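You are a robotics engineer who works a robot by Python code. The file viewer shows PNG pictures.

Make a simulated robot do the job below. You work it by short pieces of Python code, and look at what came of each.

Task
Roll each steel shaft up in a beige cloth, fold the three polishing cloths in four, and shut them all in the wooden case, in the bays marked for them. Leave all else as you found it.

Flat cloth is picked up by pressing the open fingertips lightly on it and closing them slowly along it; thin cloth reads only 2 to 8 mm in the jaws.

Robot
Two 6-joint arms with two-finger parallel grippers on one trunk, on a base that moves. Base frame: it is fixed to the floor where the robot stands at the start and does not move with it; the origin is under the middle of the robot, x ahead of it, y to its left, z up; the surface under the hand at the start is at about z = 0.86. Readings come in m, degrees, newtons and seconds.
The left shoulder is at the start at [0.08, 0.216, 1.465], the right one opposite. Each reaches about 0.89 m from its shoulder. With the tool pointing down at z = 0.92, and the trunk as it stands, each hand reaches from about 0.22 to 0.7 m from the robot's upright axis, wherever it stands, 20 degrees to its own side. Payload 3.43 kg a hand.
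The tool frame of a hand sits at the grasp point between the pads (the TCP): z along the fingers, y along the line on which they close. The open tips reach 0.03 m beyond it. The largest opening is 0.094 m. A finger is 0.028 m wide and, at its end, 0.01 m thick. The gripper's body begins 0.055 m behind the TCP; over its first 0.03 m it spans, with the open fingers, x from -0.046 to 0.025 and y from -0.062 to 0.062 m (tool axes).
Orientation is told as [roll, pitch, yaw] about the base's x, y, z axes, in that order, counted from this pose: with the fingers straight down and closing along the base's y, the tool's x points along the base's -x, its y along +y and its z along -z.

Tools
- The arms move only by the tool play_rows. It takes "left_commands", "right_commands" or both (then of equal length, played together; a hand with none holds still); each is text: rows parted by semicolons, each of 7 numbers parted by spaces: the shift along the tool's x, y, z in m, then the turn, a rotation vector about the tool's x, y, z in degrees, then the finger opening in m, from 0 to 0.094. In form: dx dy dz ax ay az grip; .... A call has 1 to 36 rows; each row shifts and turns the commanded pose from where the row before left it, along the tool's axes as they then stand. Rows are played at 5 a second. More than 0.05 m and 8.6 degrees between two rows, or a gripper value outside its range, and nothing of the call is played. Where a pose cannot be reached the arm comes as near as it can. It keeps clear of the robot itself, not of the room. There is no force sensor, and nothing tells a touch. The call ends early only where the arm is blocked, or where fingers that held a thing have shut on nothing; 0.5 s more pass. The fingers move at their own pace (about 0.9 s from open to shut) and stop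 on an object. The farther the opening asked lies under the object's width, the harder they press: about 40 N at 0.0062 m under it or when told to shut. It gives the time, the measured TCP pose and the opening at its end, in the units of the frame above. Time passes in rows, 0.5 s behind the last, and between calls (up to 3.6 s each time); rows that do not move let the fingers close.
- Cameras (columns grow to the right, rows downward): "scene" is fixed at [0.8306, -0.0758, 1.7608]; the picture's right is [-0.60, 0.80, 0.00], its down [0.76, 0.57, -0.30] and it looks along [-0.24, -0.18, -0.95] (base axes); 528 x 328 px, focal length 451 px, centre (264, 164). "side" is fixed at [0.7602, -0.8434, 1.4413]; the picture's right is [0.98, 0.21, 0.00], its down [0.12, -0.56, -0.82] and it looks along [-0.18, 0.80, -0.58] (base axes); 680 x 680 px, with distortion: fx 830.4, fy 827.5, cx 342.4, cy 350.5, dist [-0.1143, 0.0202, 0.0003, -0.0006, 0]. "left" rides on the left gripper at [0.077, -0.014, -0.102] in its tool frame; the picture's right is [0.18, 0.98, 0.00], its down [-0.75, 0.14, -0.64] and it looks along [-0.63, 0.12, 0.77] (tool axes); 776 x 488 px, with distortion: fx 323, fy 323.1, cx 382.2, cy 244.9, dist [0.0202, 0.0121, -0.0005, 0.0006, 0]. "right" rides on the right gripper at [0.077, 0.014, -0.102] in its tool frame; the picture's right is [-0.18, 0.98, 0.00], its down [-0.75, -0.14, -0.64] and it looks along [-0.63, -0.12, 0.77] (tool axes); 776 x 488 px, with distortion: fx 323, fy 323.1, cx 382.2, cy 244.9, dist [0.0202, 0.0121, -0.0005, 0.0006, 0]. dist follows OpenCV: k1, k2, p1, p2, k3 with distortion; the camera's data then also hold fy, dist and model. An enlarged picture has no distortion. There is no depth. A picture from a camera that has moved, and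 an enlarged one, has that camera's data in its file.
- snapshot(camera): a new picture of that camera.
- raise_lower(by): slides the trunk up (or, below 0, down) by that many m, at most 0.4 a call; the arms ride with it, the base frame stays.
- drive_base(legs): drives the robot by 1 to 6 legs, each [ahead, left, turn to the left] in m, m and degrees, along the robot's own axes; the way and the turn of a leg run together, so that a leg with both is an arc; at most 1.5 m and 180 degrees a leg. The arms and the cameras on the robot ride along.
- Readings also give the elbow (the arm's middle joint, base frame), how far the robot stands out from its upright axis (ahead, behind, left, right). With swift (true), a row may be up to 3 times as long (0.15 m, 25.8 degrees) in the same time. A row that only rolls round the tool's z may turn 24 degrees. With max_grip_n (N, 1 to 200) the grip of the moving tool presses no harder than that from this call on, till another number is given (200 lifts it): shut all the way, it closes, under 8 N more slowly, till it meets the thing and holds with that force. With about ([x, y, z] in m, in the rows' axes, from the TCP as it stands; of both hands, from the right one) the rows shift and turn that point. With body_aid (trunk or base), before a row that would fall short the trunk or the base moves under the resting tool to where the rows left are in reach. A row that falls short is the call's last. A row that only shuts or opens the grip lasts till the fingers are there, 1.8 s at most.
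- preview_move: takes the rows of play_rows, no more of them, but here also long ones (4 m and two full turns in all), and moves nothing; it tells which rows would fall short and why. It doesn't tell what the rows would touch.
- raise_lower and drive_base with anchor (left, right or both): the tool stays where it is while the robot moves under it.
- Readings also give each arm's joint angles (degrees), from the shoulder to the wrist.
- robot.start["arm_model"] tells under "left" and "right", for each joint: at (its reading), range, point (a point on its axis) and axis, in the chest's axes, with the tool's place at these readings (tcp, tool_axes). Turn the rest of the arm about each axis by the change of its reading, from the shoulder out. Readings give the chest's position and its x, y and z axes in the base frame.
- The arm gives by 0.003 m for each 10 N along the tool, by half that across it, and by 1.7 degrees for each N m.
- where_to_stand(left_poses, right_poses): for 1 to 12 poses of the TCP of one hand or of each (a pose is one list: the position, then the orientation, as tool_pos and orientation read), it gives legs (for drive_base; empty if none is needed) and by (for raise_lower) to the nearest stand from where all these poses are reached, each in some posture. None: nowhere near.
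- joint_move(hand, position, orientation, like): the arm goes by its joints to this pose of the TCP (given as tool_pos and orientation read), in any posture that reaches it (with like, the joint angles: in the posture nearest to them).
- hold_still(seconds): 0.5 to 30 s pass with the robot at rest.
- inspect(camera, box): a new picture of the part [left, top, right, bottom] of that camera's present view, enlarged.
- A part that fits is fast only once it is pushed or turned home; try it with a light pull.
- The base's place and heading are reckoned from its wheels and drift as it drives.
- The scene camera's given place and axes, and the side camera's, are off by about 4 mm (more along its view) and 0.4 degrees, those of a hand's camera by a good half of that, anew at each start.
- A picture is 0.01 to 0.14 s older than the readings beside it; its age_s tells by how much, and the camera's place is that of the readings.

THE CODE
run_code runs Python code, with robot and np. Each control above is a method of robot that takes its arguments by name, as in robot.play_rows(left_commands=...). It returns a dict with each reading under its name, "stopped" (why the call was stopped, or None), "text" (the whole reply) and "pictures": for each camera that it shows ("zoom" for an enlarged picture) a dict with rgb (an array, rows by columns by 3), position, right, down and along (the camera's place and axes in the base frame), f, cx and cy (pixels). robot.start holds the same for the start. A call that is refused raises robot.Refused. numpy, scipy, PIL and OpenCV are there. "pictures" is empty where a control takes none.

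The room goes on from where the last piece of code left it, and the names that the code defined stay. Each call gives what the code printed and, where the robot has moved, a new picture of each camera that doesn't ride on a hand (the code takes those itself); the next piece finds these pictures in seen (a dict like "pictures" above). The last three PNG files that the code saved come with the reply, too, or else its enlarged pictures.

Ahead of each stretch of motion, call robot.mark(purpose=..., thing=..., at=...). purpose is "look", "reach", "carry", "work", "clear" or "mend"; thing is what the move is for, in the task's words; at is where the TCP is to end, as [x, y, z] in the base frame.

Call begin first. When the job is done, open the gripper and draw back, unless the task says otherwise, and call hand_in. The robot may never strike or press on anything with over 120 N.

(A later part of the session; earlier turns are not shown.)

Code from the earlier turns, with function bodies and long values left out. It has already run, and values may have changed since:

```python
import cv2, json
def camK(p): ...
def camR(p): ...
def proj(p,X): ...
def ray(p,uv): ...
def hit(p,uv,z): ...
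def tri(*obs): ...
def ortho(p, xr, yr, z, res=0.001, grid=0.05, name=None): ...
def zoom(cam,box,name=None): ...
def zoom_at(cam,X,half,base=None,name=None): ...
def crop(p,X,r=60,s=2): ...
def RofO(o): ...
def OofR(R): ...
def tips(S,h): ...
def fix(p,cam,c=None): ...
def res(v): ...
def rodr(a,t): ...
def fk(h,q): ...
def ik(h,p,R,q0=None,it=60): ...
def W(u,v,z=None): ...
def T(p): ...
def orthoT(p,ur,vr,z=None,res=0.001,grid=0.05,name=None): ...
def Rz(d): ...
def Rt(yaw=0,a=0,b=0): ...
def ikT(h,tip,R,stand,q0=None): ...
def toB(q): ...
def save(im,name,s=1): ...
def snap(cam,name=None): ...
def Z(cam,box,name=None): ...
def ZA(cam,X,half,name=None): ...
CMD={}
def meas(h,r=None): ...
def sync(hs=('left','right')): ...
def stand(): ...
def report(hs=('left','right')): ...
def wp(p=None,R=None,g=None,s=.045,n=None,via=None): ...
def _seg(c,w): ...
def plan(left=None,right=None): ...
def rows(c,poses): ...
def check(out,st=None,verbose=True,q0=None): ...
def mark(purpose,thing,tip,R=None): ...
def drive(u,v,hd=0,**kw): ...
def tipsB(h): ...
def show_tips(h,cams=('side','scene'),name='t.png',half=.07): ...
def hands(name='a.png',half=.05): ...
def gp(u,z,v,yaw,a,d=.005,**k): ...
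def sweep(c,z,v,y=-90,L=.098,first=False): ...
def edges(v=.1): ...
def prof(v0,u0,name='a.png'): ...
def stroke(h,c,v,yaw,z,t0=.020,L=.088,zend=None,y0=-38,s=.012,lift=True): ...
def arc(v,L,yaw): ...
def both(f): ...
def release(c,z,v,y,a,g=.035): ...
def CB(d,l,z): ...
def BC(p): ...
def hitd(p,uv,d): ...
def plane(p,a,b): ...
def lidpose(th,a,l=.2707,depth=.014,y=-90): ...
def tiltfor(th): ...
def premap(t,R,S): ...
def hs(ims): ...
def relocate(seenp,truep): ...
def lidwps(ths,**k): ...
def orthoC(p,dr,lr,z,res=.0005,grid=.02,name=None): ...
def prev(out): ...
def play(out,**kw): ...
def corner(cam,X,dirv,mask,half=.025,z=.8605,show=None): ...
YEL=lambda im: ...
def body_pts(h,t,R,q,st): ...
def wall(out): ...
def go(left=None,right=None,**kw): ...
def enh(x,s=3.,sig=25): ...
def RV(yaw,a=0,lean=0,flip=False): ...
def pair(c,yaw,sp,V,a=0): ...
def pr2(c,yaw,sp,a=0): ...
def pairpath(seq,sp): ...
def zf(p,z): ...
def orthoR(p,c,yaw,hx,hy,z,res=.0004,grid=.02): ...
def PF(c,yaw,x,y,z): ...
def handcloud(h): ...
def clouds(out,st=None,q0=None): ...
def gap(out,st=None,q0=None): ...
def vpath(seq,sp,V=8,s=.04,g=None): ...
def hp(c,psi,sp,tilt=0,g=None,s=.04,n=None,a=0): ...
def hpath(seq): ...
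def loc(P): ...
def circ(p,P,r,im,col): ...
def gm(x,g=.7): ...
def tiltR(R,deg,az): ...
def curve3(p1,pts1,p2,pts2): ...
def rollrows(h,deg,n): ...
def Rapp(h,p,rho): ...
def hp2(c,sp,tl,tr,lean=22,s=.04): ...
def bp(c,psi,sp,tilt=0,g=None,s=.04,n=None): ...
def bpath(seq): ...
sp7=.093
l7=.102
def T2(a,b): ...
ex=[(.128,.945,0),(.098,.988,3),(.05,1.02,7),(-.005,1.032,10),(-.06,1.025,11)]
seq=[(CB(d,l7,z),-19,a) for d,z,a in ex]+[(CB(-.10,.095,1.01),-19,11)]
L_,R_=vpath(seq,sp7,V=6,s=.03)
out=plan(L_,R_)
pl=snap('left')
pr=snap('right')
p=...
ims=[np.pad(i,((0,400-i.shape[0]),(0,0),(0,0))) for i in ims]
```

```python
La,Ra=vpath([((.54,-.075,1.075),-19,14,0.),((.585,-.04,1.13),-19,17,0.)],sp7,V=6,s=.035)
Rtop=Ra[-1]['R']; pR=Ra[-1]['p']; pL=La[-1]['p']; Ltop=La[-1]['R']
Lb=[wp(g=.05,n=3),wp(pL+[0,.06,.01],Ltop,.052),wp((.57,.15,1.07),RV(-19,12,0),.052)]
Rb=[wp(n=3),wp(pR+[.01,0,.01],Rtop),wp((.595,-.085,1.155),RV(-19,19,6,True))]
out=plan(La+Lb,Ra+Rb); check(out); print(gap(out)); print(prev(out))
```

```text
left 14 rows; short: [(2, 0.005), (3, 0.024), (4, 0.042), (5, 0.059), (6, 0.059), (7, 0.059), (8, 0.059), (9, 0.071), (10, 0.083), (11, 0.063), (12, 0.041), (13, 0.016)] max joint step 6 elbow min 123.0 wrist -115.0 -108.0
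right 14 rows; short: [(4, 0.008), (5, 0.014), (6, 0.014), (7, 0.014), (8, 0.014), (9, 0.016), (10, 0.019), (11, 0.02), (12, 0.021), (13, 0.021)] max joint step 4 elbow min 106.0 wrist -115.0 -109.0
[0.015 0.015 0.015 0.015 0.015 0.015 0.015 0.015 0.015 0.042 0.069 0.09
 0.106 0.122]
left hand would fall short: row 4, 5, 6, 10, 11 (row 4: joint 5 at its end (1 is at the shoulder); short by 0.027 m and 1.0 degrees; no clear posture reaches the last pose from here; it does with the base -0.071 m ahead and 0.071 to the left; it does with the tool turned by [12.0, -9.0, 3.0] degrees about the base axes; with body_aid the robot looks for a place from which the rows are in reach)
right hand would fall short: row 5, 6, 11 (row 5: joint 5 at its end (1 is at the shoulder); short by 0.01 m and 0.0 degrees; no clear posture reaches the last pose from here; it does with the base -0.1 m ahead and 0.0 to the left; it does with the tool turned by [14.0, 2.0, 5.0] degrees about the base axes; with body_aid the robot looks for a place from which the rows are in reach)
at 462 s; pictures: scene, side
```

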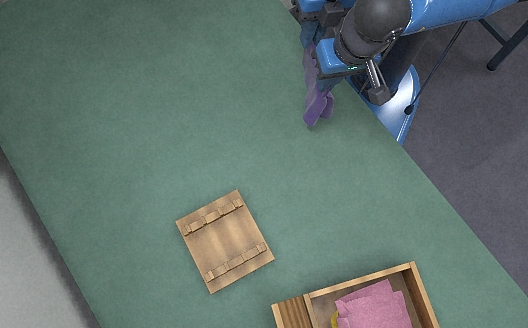

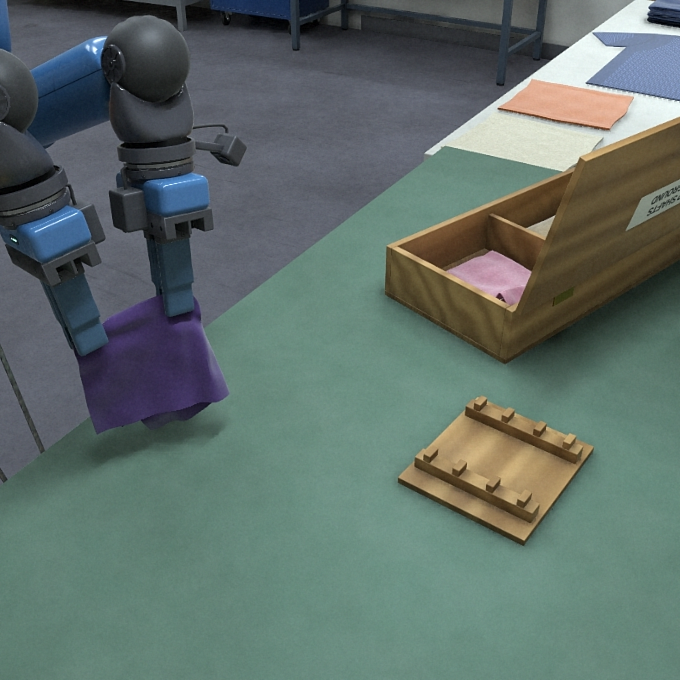

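```python
La,Ra=vpath([((.54,-.085,1.05),-19,16,0.),((.575,-.065,1.085),-19,22,0.)],sp7,V=6,s=.035)
Rtop=Ra[-1]['R']; pR=Ra[-1]['p']; pL=La[-1]['p']; Ltop=La[-1]['R']
Lb=[wp(g=.05,n=3),wp(pL+[0,.06,.0],RV(-12,23,0),.052),wp((.56,.14,1.03),RV(-10,16,0),.052)]
Rb=[wp(n=3),wp(pR+[.01,0,.02],RV(-19,24,7,True)),wp((.595,-.10,1.15),RV(-19,27,10,True))]
out=plan(La+Lb,Ra+Rb); check(out); print(gap(out)); print(prev(out))
```

```text
left 13 rows; short: [] max joint step 6 elbow min 123.0 wrist -109.0 -105.0
right 13 rows; short: [] max joint step 3 elbow min 110.0 wrist -112.0 -107.0
[0.015 0.015 0.015 0.015 0.015 0.015 0.015 0.015 0.035 0.056 0.083 0.105
 0.129]
every row is in reach
at 462 s; pictures: scene, side
```

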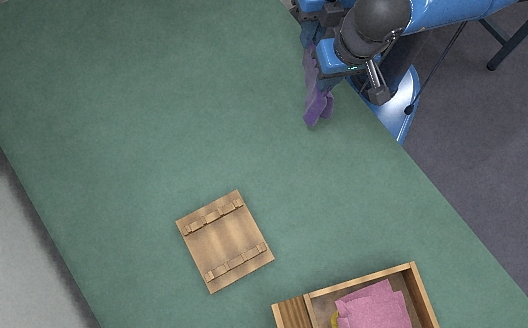

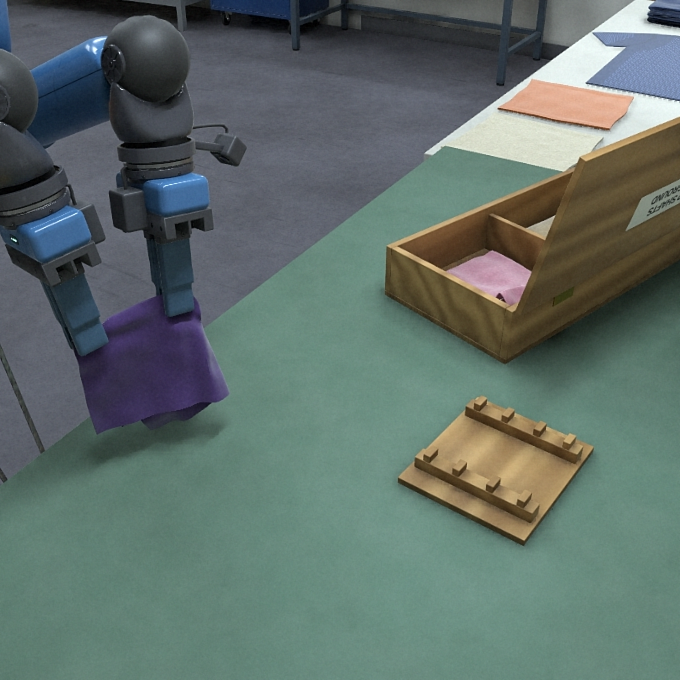

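```python
mark('mend','purple polishing cloth (open it out to refold)',(.595,-.10,1.15))
go(La+Lb,Ra+Rb)
pl=snap('left'); pr=snap('right')
save(gm(np.hstack([pl['rgb'],pr['rgb']])),'h.png',1)
p=ZA('side',np.array([.595,-.10,1.03]),.17); save(gm(p['rgb']),'z.png',1)
```

```text
left tip [0.5592 0.1405 1.03  ] err mm [-0.8  0.5  0. ] deg 0.1 open 0.0531 q [  31   -5    0  123   11 -106 -127]
right tip [ 0.5947 -0.0995  1.1498] err mm [-0.3  0.5 -0.2] deg 0.2 open 0.0085 q [ -54   19    0  112  -25 -112  -28]
at 470 s; pictures: scene, side, h.png, z.png
```

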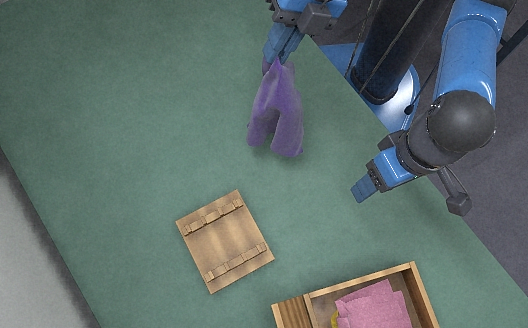

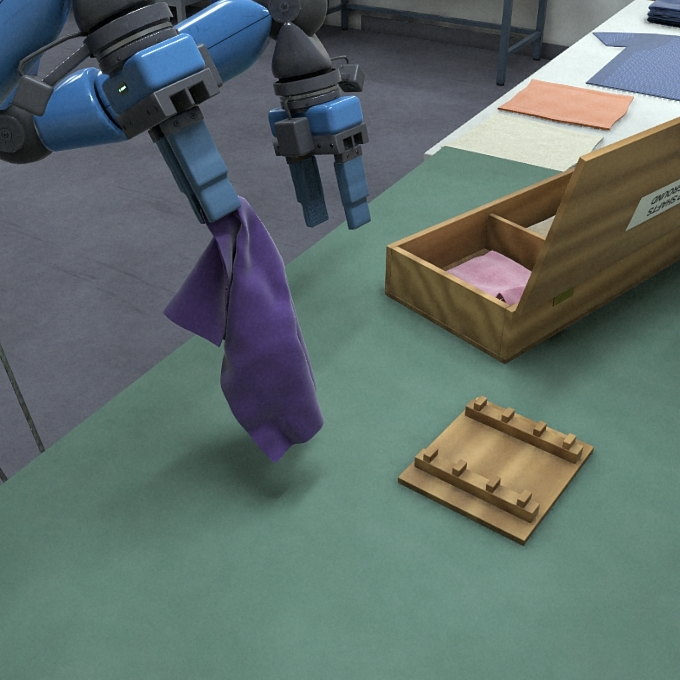

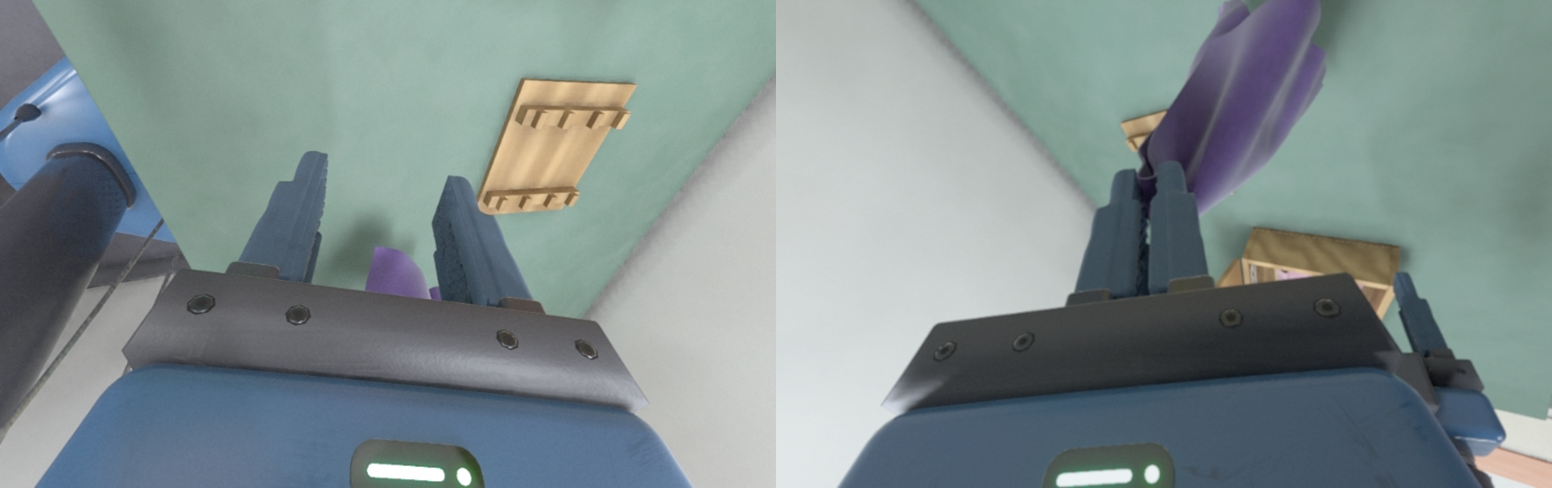

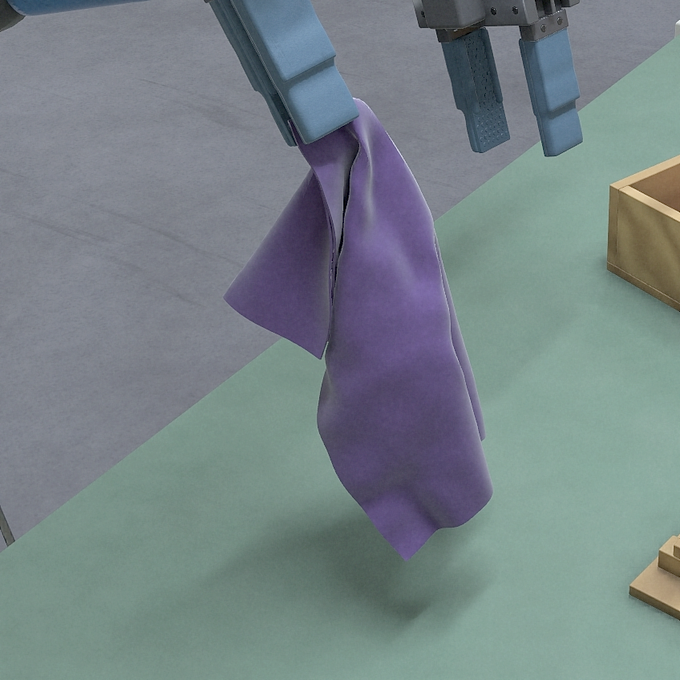

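```python
p=ZA('scene',np.array([.595,-.08,.98]),.13); save(gm(p['rgb']),'z.png',2)
sc=snap('scene'); sd=snap('side')
X=tri((sc,(249,152)),(sd,(276,463))); print(X)
X=tri((sc,(292,159)),(sd,(318,395))); print(X)
save(gm(orthoR(p,(.59,-.08),0,.14,.14,.89,res=.0004)),'o.png',1)
```

```text
(array([ 0.6474, -0.0861,  0.8834]), [10.2, 21.7])
(array([ 0.616 , -0.0056,  0.9104]), [2.9, 5.5])
at 471 s; pictures: z.png, o.png
```

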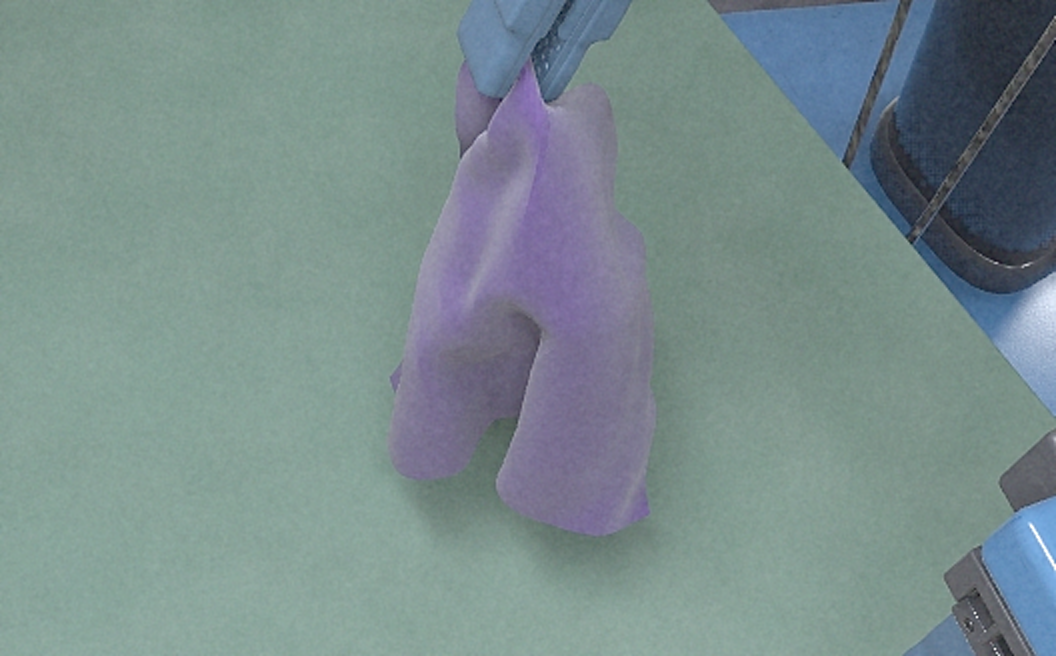

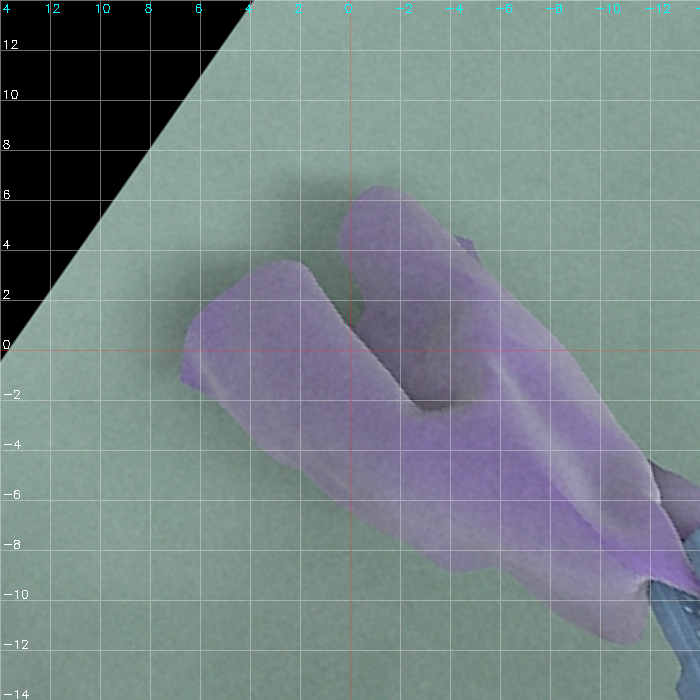

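```python
S0=np.array([.695,-.186,0]); dv=Rz(205)@np.array([1.,0,0])
pth=[(0,1.14,-19,24,8),(.02,1.115,-20,22,7),(.06,1.075,-25,18,6),(.11,1.025,-33,12,6),(.16,.975,-43,6,5),(.205,.928,-53,2,4),(.24,.89,-60,0,2),(.255,.874,-62,0,0)]
Rw=[wp(zf(S0+dv*x,z),RV(y,a,b,True),s=.04 if i==0 else .028) for i,(x,z,y,a,b) in enumerate(pth)]
Lw=[wp((.585,.09,1.02),RV(-12,13,0),.052)]+[wp()]*5+[wp((.62,.03,.99),RV(-15,8,0),.052),wp((.635,0.0,.98),RV(-17,6,0),.052)]
out=plan(Lw,Rw); check(out); print(gap(out)); print(Rw[-1]['p'])
```

```text
left 21 rows; short: [] max joint step 7 elbow min 105.0 wrist -105.0 -103.0
right 21 rows; short: [] max joint step 5 elbow min 104.0 wrist -111.0 -90.0
[0.149 0.167 0.18  0.193 0.193 0.194 0.195 0.198 0.201 0.206 0.209 0.214
 0.218 0.223 0.229 0.235 0.241 0.248 0.238 0.227 0.212]
[ 0.4639 -0.2938  0.874 ]
at 471 s; pictures: none, as the robot has not moved
```

```python
mark('mend','purple polishing cloth (open it out to refold)',Rw[-1]['p'])
go(None,Rw)
sc=snap('scene'); sd=snap('side')
p=ZA('scene',np.array([.59,-.22,.87]),.19); q=ZA('side',np.array([.59,-.22,.87]),.19)
save(gm(orthoR(p,(.58,-.22),0,.19,.19,.865,res=.0005)),'o.png',1); save(gm(q['rgb']),'z.png',1.2)
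```

```text
right tip [ 0.4633 -0.2925  0.8738] err mm [-0.5  1.3 -0.2] deg 0.4 open 0.0081 q [-32 -14   0 104   0 -90   5]
at 475 s; pictures: scene, side, o.png, z.png
```

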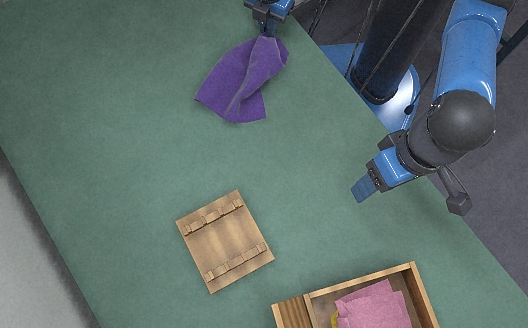

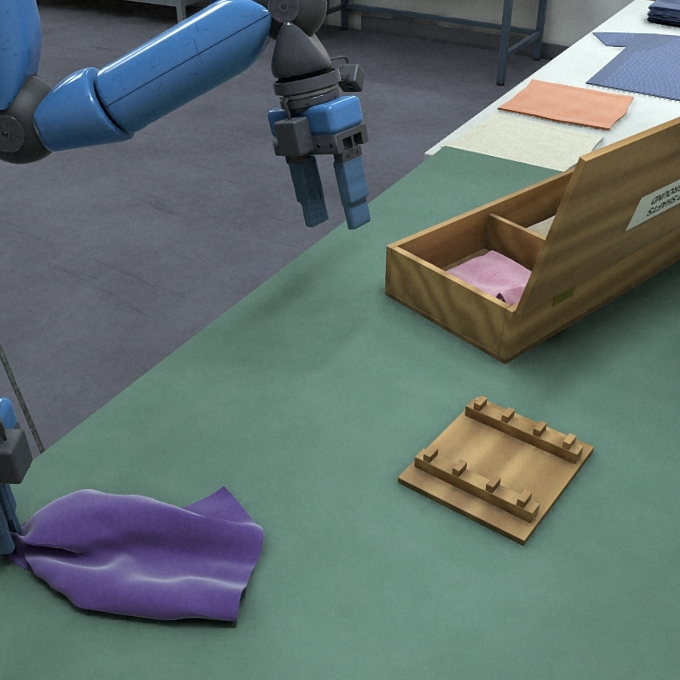

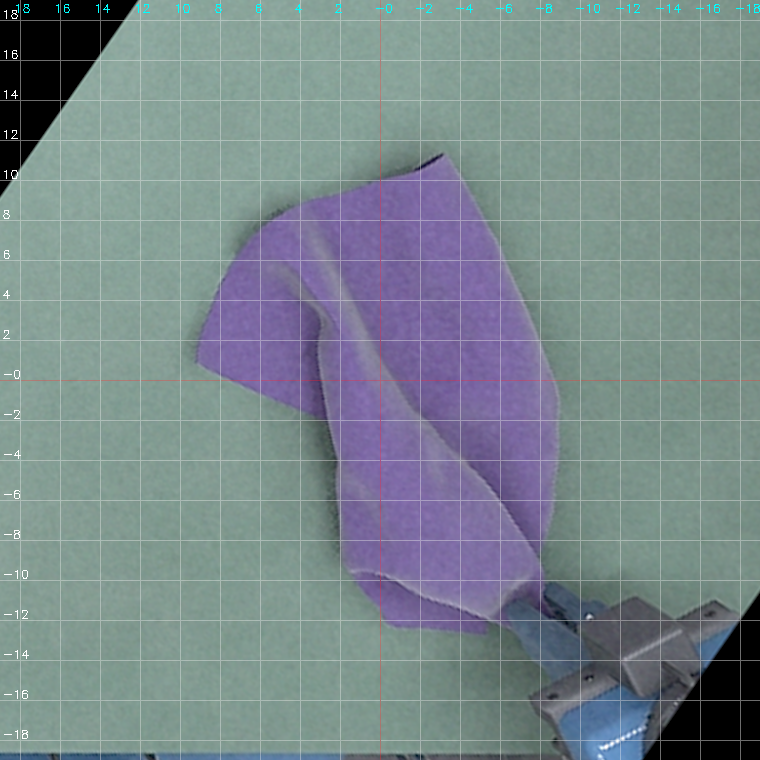

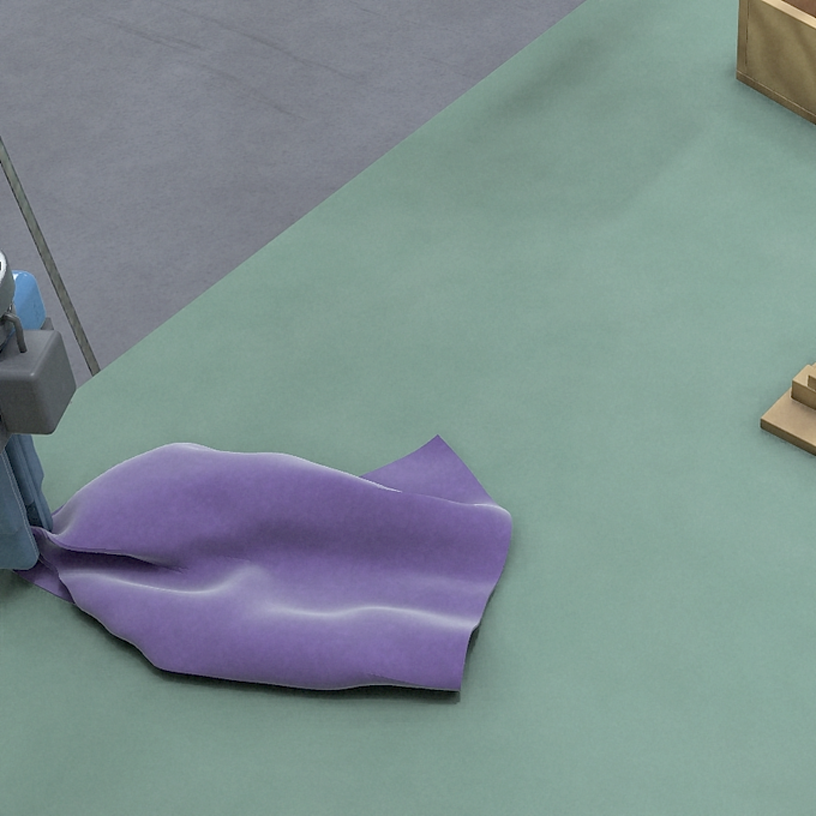

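```python
LRc=np.array([.588,-.128,0]); ya=-21.
Pp=PF(LRc,ya,.033,-.017,0)
Lw=[wp((.59,-.02,.97),RV(-16,5,0),.04),wp(zf(Pp,.91),RV(ya,0,0),.03)]
out=plan(Lw,None); check(out); print(gap(out))
mark('mend','purple polishing cloth (smooth its far edge)',zf(Pp,.91))
go(Lw,None)
pl=snap('left'); sd=snap('side')
save(np.hstack([gm(orthoR(pl,(.62,-.17),0,.10,.10,.862,res=.0003)),gm(orthoR(sd,(.62,-.17),0,.10,.10,.862,res=.0003))]),'o.png',1); save(gm(pl['rgb']),'h.png',1.3)
```

```text
left 8 rows; short: [] max joint step 9 elbow min 88.0 wrist -104.0 -96.0
[0.267 0.252 0.226 0.192 0.166 0.144 0.119 0.097]
left tip [ 0.6119 -0.1549  0.9095] err mm [-0.8  0.8 -0.5] deg 0.2 open 0.0301 q [-22   8   0  88   0 -96 -89]
at 477 s; pictures: scene, side, o.png, h.png
```

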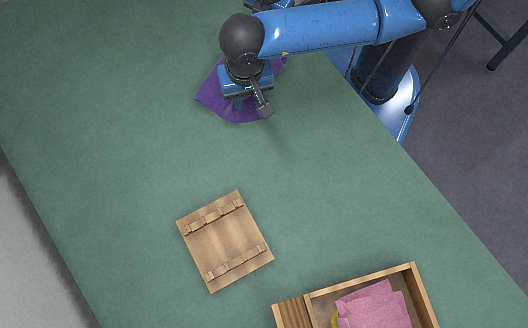

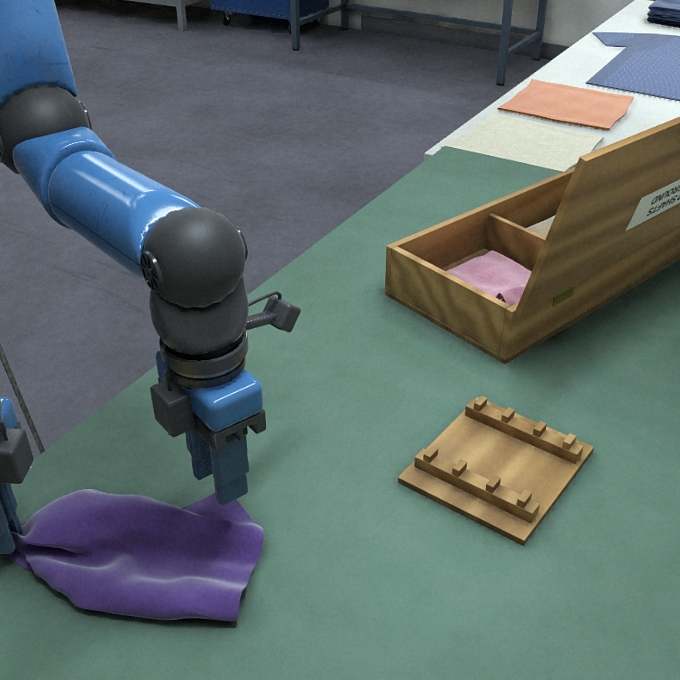

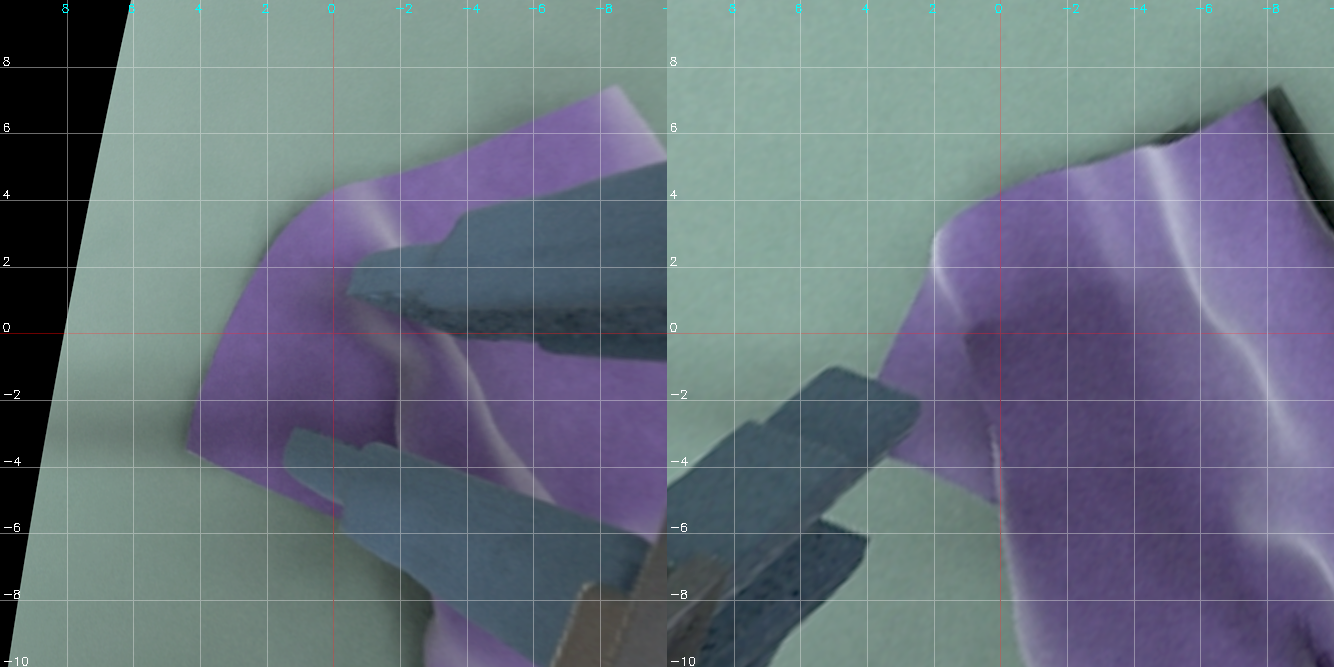

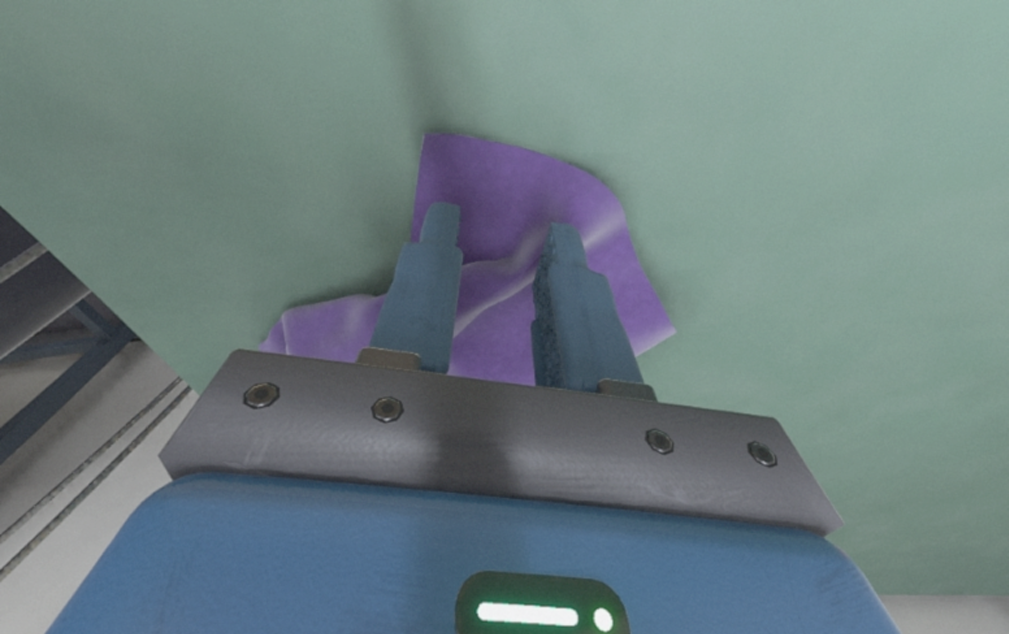

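```python
sync(['left']); CMD['left'][2]=.03
MT=zf(meas('right')[0],0)
LRc=np.array([.585,-.127,0]); Pp=PF(LRc,-19,.031,-.018,0)
def arc(az,r,z): return zf(MT+Rz(az)@np.array([r,0,0]),z)
Lw=[wp(zf(Pp,.872),RV(-19,0,0),.03,s=.02),wp(zf(Pp,.860),RV(-19,0,0),s=.006),wp(n=1),
    wp(arc(50,.217,.860),RV(-33,0,0),s=.012),wp(arc(58,.224,.860),RV(-42,0,0),s=.014),wp(arc(68,.227,.860),RV(-45,0,0),s=.014)]
out=plan(Lw,None); check(out); print(gap(out)); print(Lw[-1]['p'])
mark('mend','purple polishing cloth (smooth its far edge)',Lw[-1]['p'])
go(Lw,None)
pl=snap('left'); p=ZA('scene',np.array([.58,-.18,.87]),.2); q=ZA('side',np.array([.58,-.18,.87]),.2)
save(np.hstack([gm(orthoR(p,(.58,-.18),0,.19,.19,.863,res=.0005)),gm(orthoR(q,(.58,-.18),0,.19,.19,.863,res=.0005))]),'o.png',1); save(gm(pl['rgb']),'h.png',1)
```

```text
left 14 rows; short: [] max joint step 6 elbow min 78.0 wrist -92.0 -87.0
[0.096 0.095 0.095 0.095 0.095 0.101 0.108 0.114 0.119 0.121 0.123 0.123
 0.121 0.119]
[ 0.5484 -0.0817  0.86  ]
left tip [ 0.5498 -0.0824  0.8619] err mm [ 1.3 -0.7  1.9] deg 0.3 open 0.0301 q [ -14   -5    0   94    0  -89 -121]
at 480 s; pictures: scene, side, o.png, h.png
```

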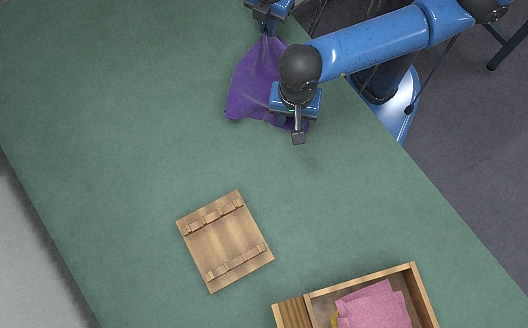

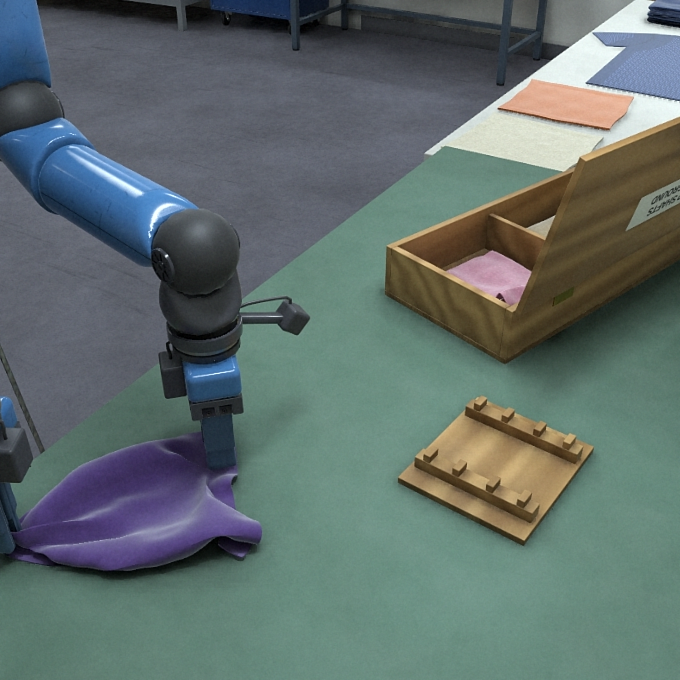

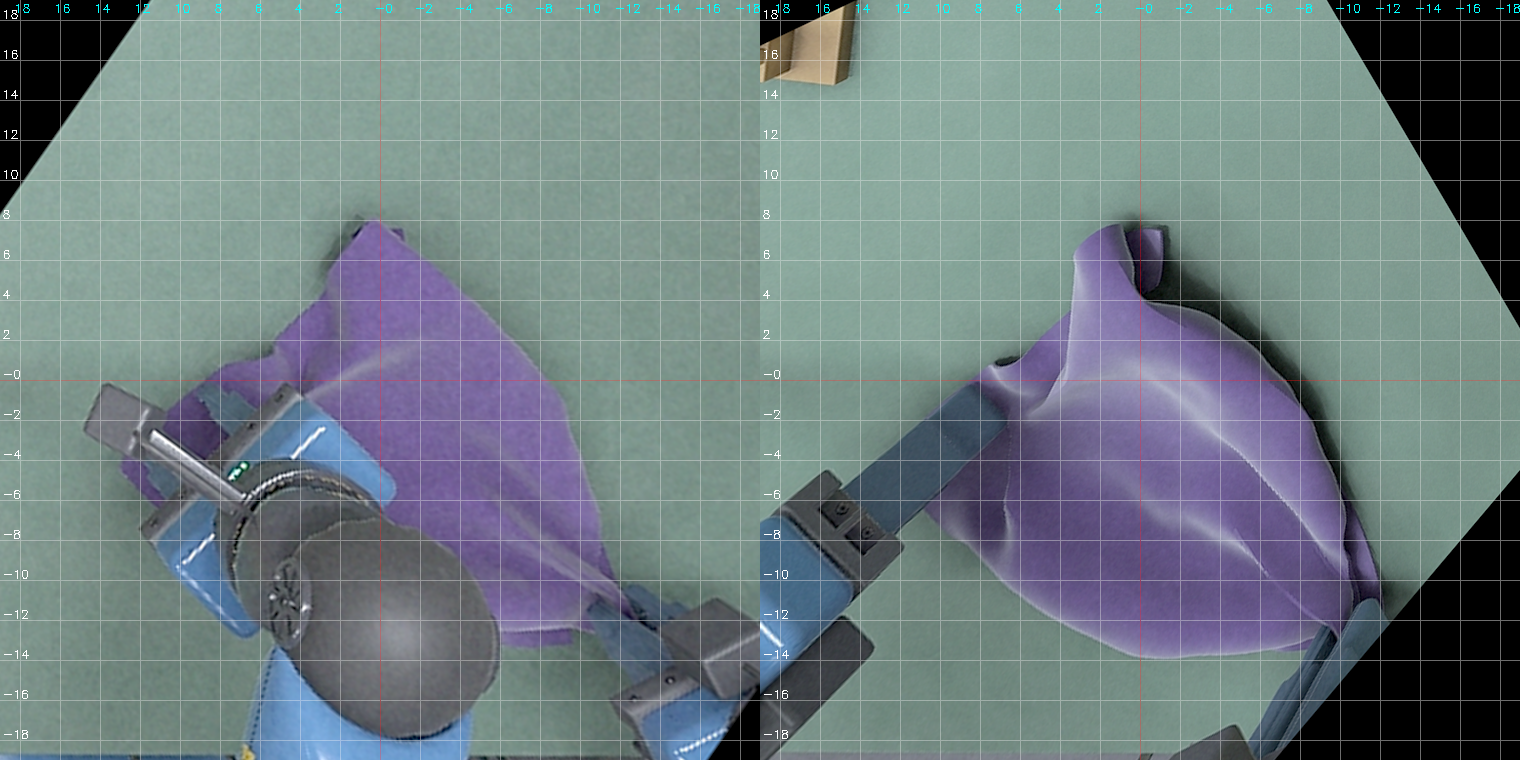

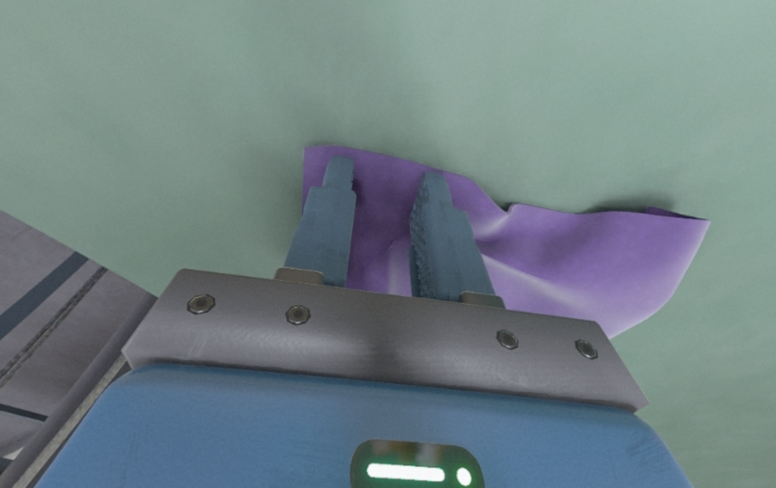

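```python
t0=CMD['left'][0].copy(); a_=Rz(-45)@np.array([1.,0,0]); Pc=t0+a_*.011
Lw=[wp(zf(t0+a_*.003,.869),g=.033,n=1),wp(zf(Pc,.869),g=.05,n=2),wp(zf(Pc,.8595),n=3),wp(g=0.,n=9),wp(n=2)]
mark('mend','purple polishing cloth (take its corner)',zf(Pc,.86))
go(Lw,None)
pl=snap('left'); save(gm(pl['rgb']),'h.png',1)
print(np.linalg.norm((meas('left')[0]-meas('right')[0])[:2]))
```

```text
left tip [ 0.5571 -0.09    0.8618] err mm [ 0.9 -0.5  2.3] deg 0.3 open 0.0069 q [ -15   -3    0   92    0  -89 -120]
0.2231233668967685
at 490 s; pictures: scene, side, h.png
```

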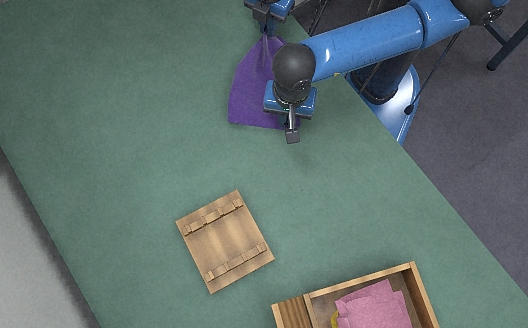

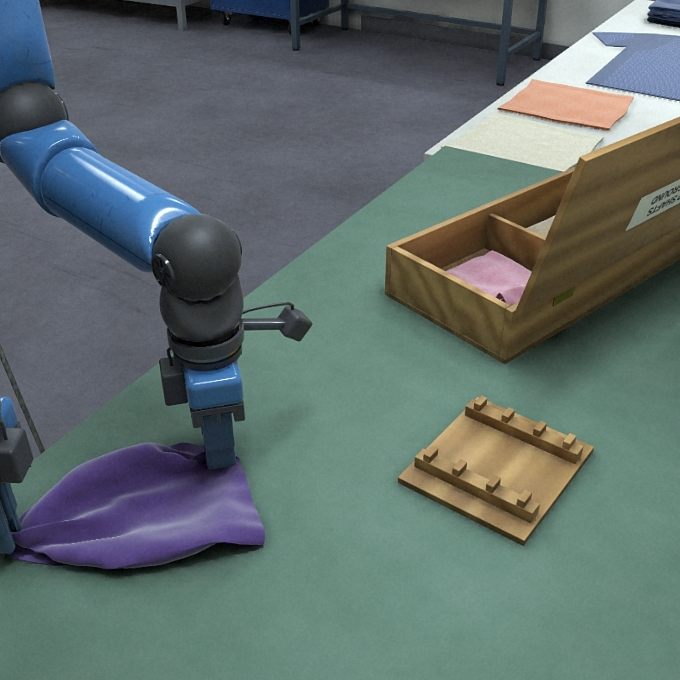

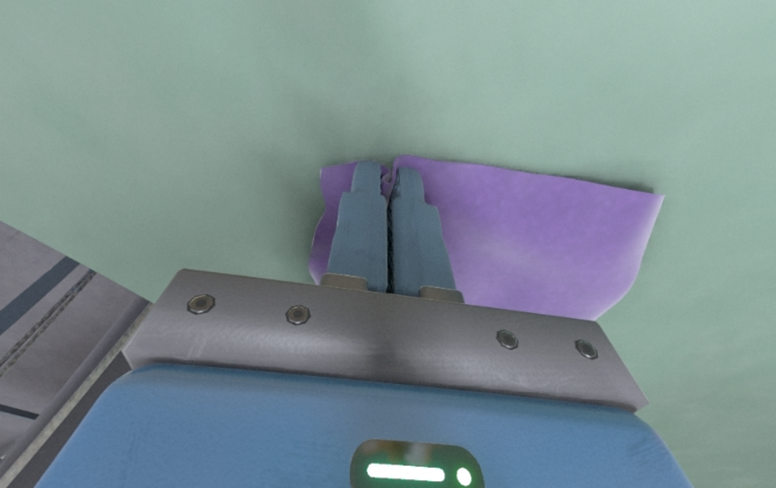

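```python
def lp(c,lam,sp,tilt,s=.04,g=None,n=None,offL=113,offR=116):
    c=np.array(c,float); e=Rz(lam)@np.array([1.,0,0])
    return wp(c+e*sp/2,tiltR(RV(lam-offL,0,0),tilt,-20),g,s=s,n=n),wp(c-e*sp/2,tiltR(RV(lam-offR,0,0,True),tilt,-10),g,s=s,n=n)
def lpath(seq):
    z=[lp(*q) for q in seq]; return [a for a,b in z],[b for a,b in z]
c0=(meas('left')[0]+meas('right')[0])/2; print(c0)
cE=np.array([.545,-.19,0]); dT=Rz(-42)@np.array([1.,0,0])
up=[(zf(c0,.895)+[.005,-.003,0],65,.219,0,.03),(zf(c0+dT*.05,.98),60,.216,8,.04),(zf(c0+dT*.13,1.06),53,.215,17,.04),(zf(cE+dT*.2,1.095),48,.215,21,.03)]
L_,R_=lpath(up); out=plan(L_,R_); check(out); print(gap(out)); print(prev(out))
```

```text
[ 0.5102 -0.1912  0.868 ]
left 13 rows; short: [] max joint step 5 elbow min 90.0 wrist -103.0 -92.0
right 13 rows; short: [] max joint step 7 elbow min 106.0 wrist -109.0 -92.0
[0.118 0.115 0.114 0.114 0.114 0.114 0.114 0.114 0.114 0.114 0.114 0.114
 0.114]
every row is in reach
at 490 s; pictures: scene, side
```

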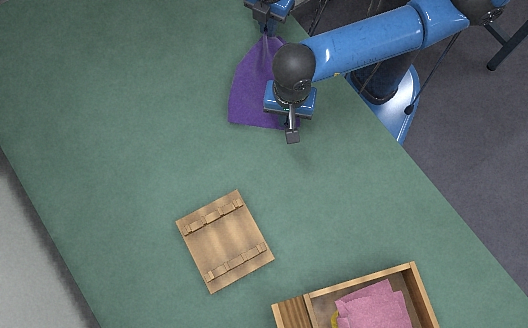

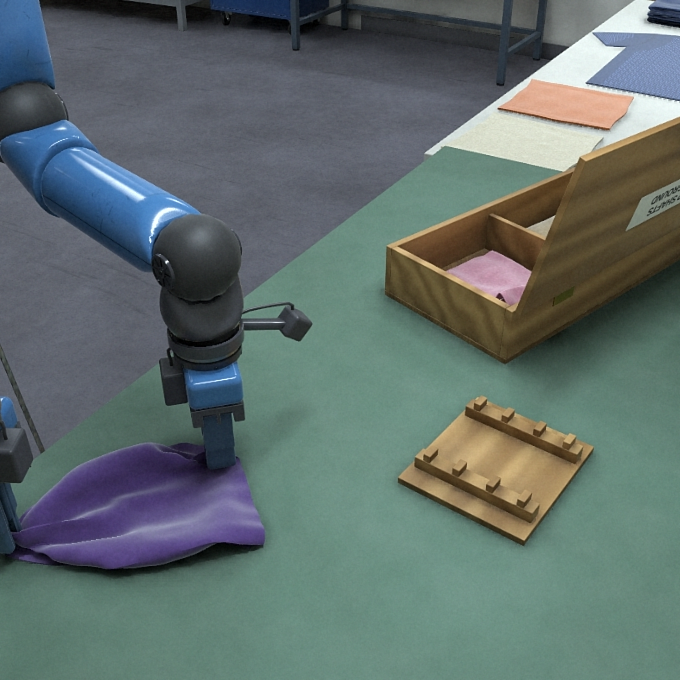

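```python
mark('mend','purple polishing cloth (open it out to refold)',up[-1][0])
go(L_,R_)
pl=snap('left'); pr=snap('right')
save(gm(np.hstack([pl['rgb'],pr['rgb']])),'h.png',1)
```

```text
left tip [ 0.7666 -0.244   1.0952] err mm [ 1.  -0.1  0.2] deg 0.2 open 0.0022 q [ -25   27    0   90   -2  -97 -130]
right tip [ 0.6216 -0.403   1.0951] err mm [-0.1  0.7  0.1] deg 0.1 open 0.0027 q [  -9    0    0  130   -7 -109  -17]
at 495 s; pictures: scene, side, h.png
```

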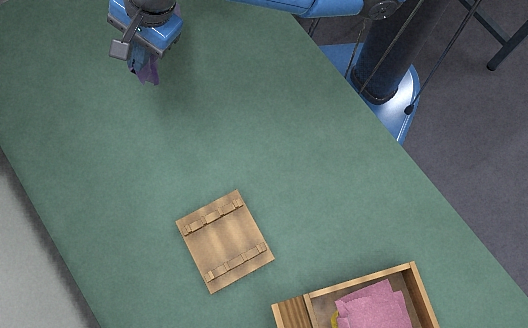

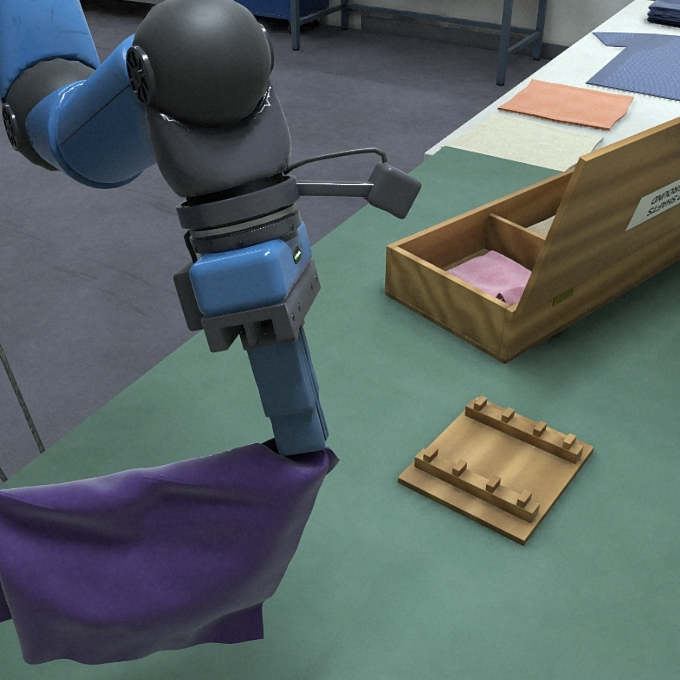

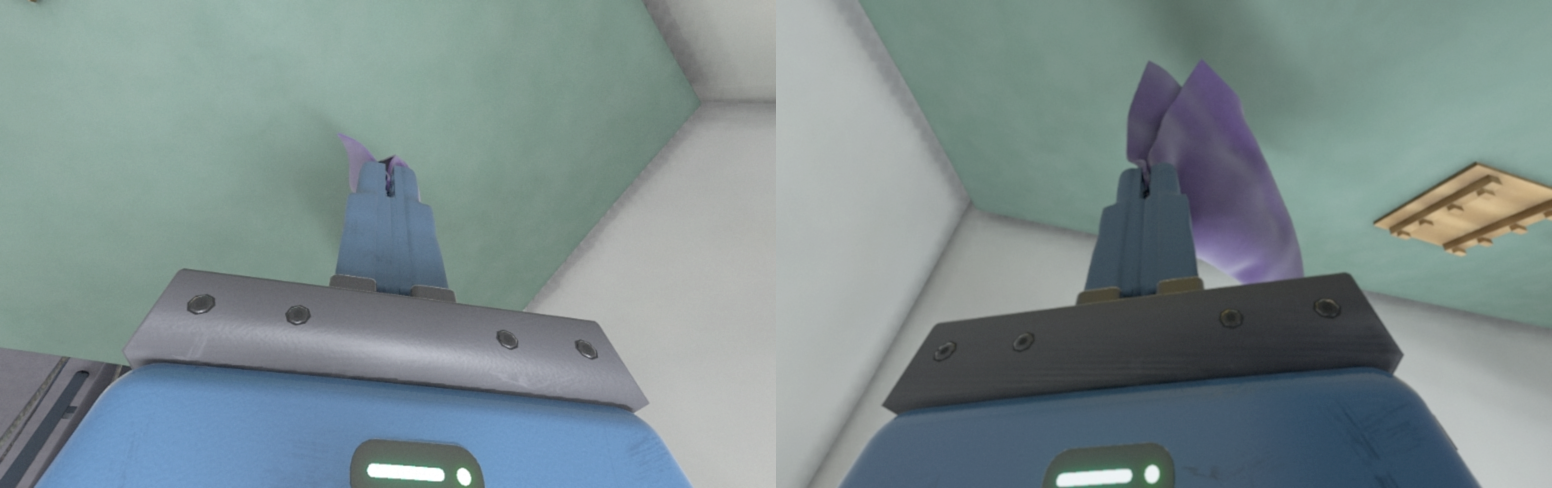

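```python
sd=snap('side')
def hitplane(p,uv,P0,n):
    A=hit(p,uv,.9); B=hit(p,uv,1.0); t=((P0-A)@n)/((B-A)@n); return A+t*(B-A)
P0=(meas('left')[0]+meas('right')[0])/2
for off in (0,-.015,-.03):
    print(off,[hitplane(sd,uv,P0+dT*off,dT).round(3) for uv in [(263,637),(25,664),(263,603)]])
print(hit(sd,(263,637),.862))
p=ZA('side',P0+[0,0,-.1],.17); save(enh(p['rgb']) if False else gm(p['rgb']),'z.png',1.2)
```

```text
0 [array([ 0.739, -0.274,  0.905]), array([ 0.626, -0.399,  0.94 ]), array([ 0.741, -0.272,  0.946])]
-0.015 [array([ 0.729, -0.262,  0.884]), array([ 0.612, -0.392,  0.92 ]), array([ 0.731, -0.26 ,  0.926])]
-0.03 [array([ 0.72 , -0.25 ,  0.863]), array([ 0.598, -0.385,  0.901]), array([ 0.722, -0.248,  0.907])]
[ 0.7194 -0.2497  0.862 ]
at 496 s; pictures: z.png
```

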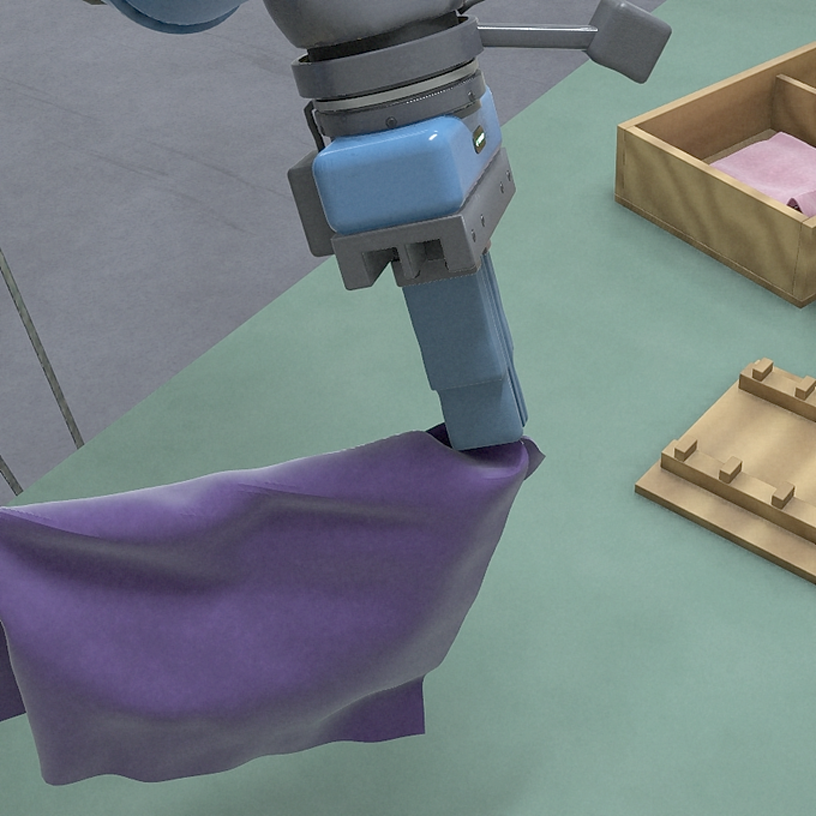

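```python
cS=zf(up[-1][0],0); cE2=np.array([.53,-.13,0]); d2=(cE2-cS)/np.linalg.norm(cE2-cS); print(np.linalg.norm(cE2-cS))
dn=[(.02,1.068,45,18),(.075,1.035,42,14),(.125,.995,40,9),(.175,.95,40,4),(.22,.905,40,1),(.248,.877,40,0),(.254,.870,40,0)]
L_,R_=lpath([(zf(cS+d2*x,z),lam,.215,a,.025) for x,z,lam,a in dn]); out=plan(L_,R_); check(out); print(gap(out))
mark('mend','purple polishing cloth (lay it open)',zf(cE2,.87))
go(L_,R_)
pl=snap('left'); p=ZA('scene',np.array([.6,-.22,.87]),.2); q=ZA('side',np.array([.6,-.22,.87]),.2)
save(np.hstack([gm(orthoR(p,(.58,-.2),0,.19,.19,.863,res=.0005)),gm(orthoR(q,(.58,-.2),0,.19,.19,.863,res=.0005))]),'o.png',1); save(gm(pl['rgb']),'h.png',1)
```

```text
0.25365922712465433
left 17 rows; short: [] max joint step 2 elbow min 85.0 wrist -99.0 -89.0
right 17 rows; short: [] max joint step 4 elbow min 96.0 wrist -109.0 -90.0
[0.113 0.11  0.107 0.102 0.098 0.095 0.092 0.089 0.088 0.088 0.087 0.087
 0.084 0.081 0.077 0.074 0.072]
left tip [ 0.6123 -0.0608  0.8698] err mm [ 0.2 -0.1 -0.2] deg 0.4 open 0.0022 q [  -9    4    0   85    0  -89 -154]
right tip [ 0.4472 -0.1974  0.871 ] err mm [-0.2  1.4  1. ] deg 0.3 open 0.0029 q [-48  -6   0  96   0 -90  35]
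at 500 s; pictures: scene, side, o.png, h.png
```

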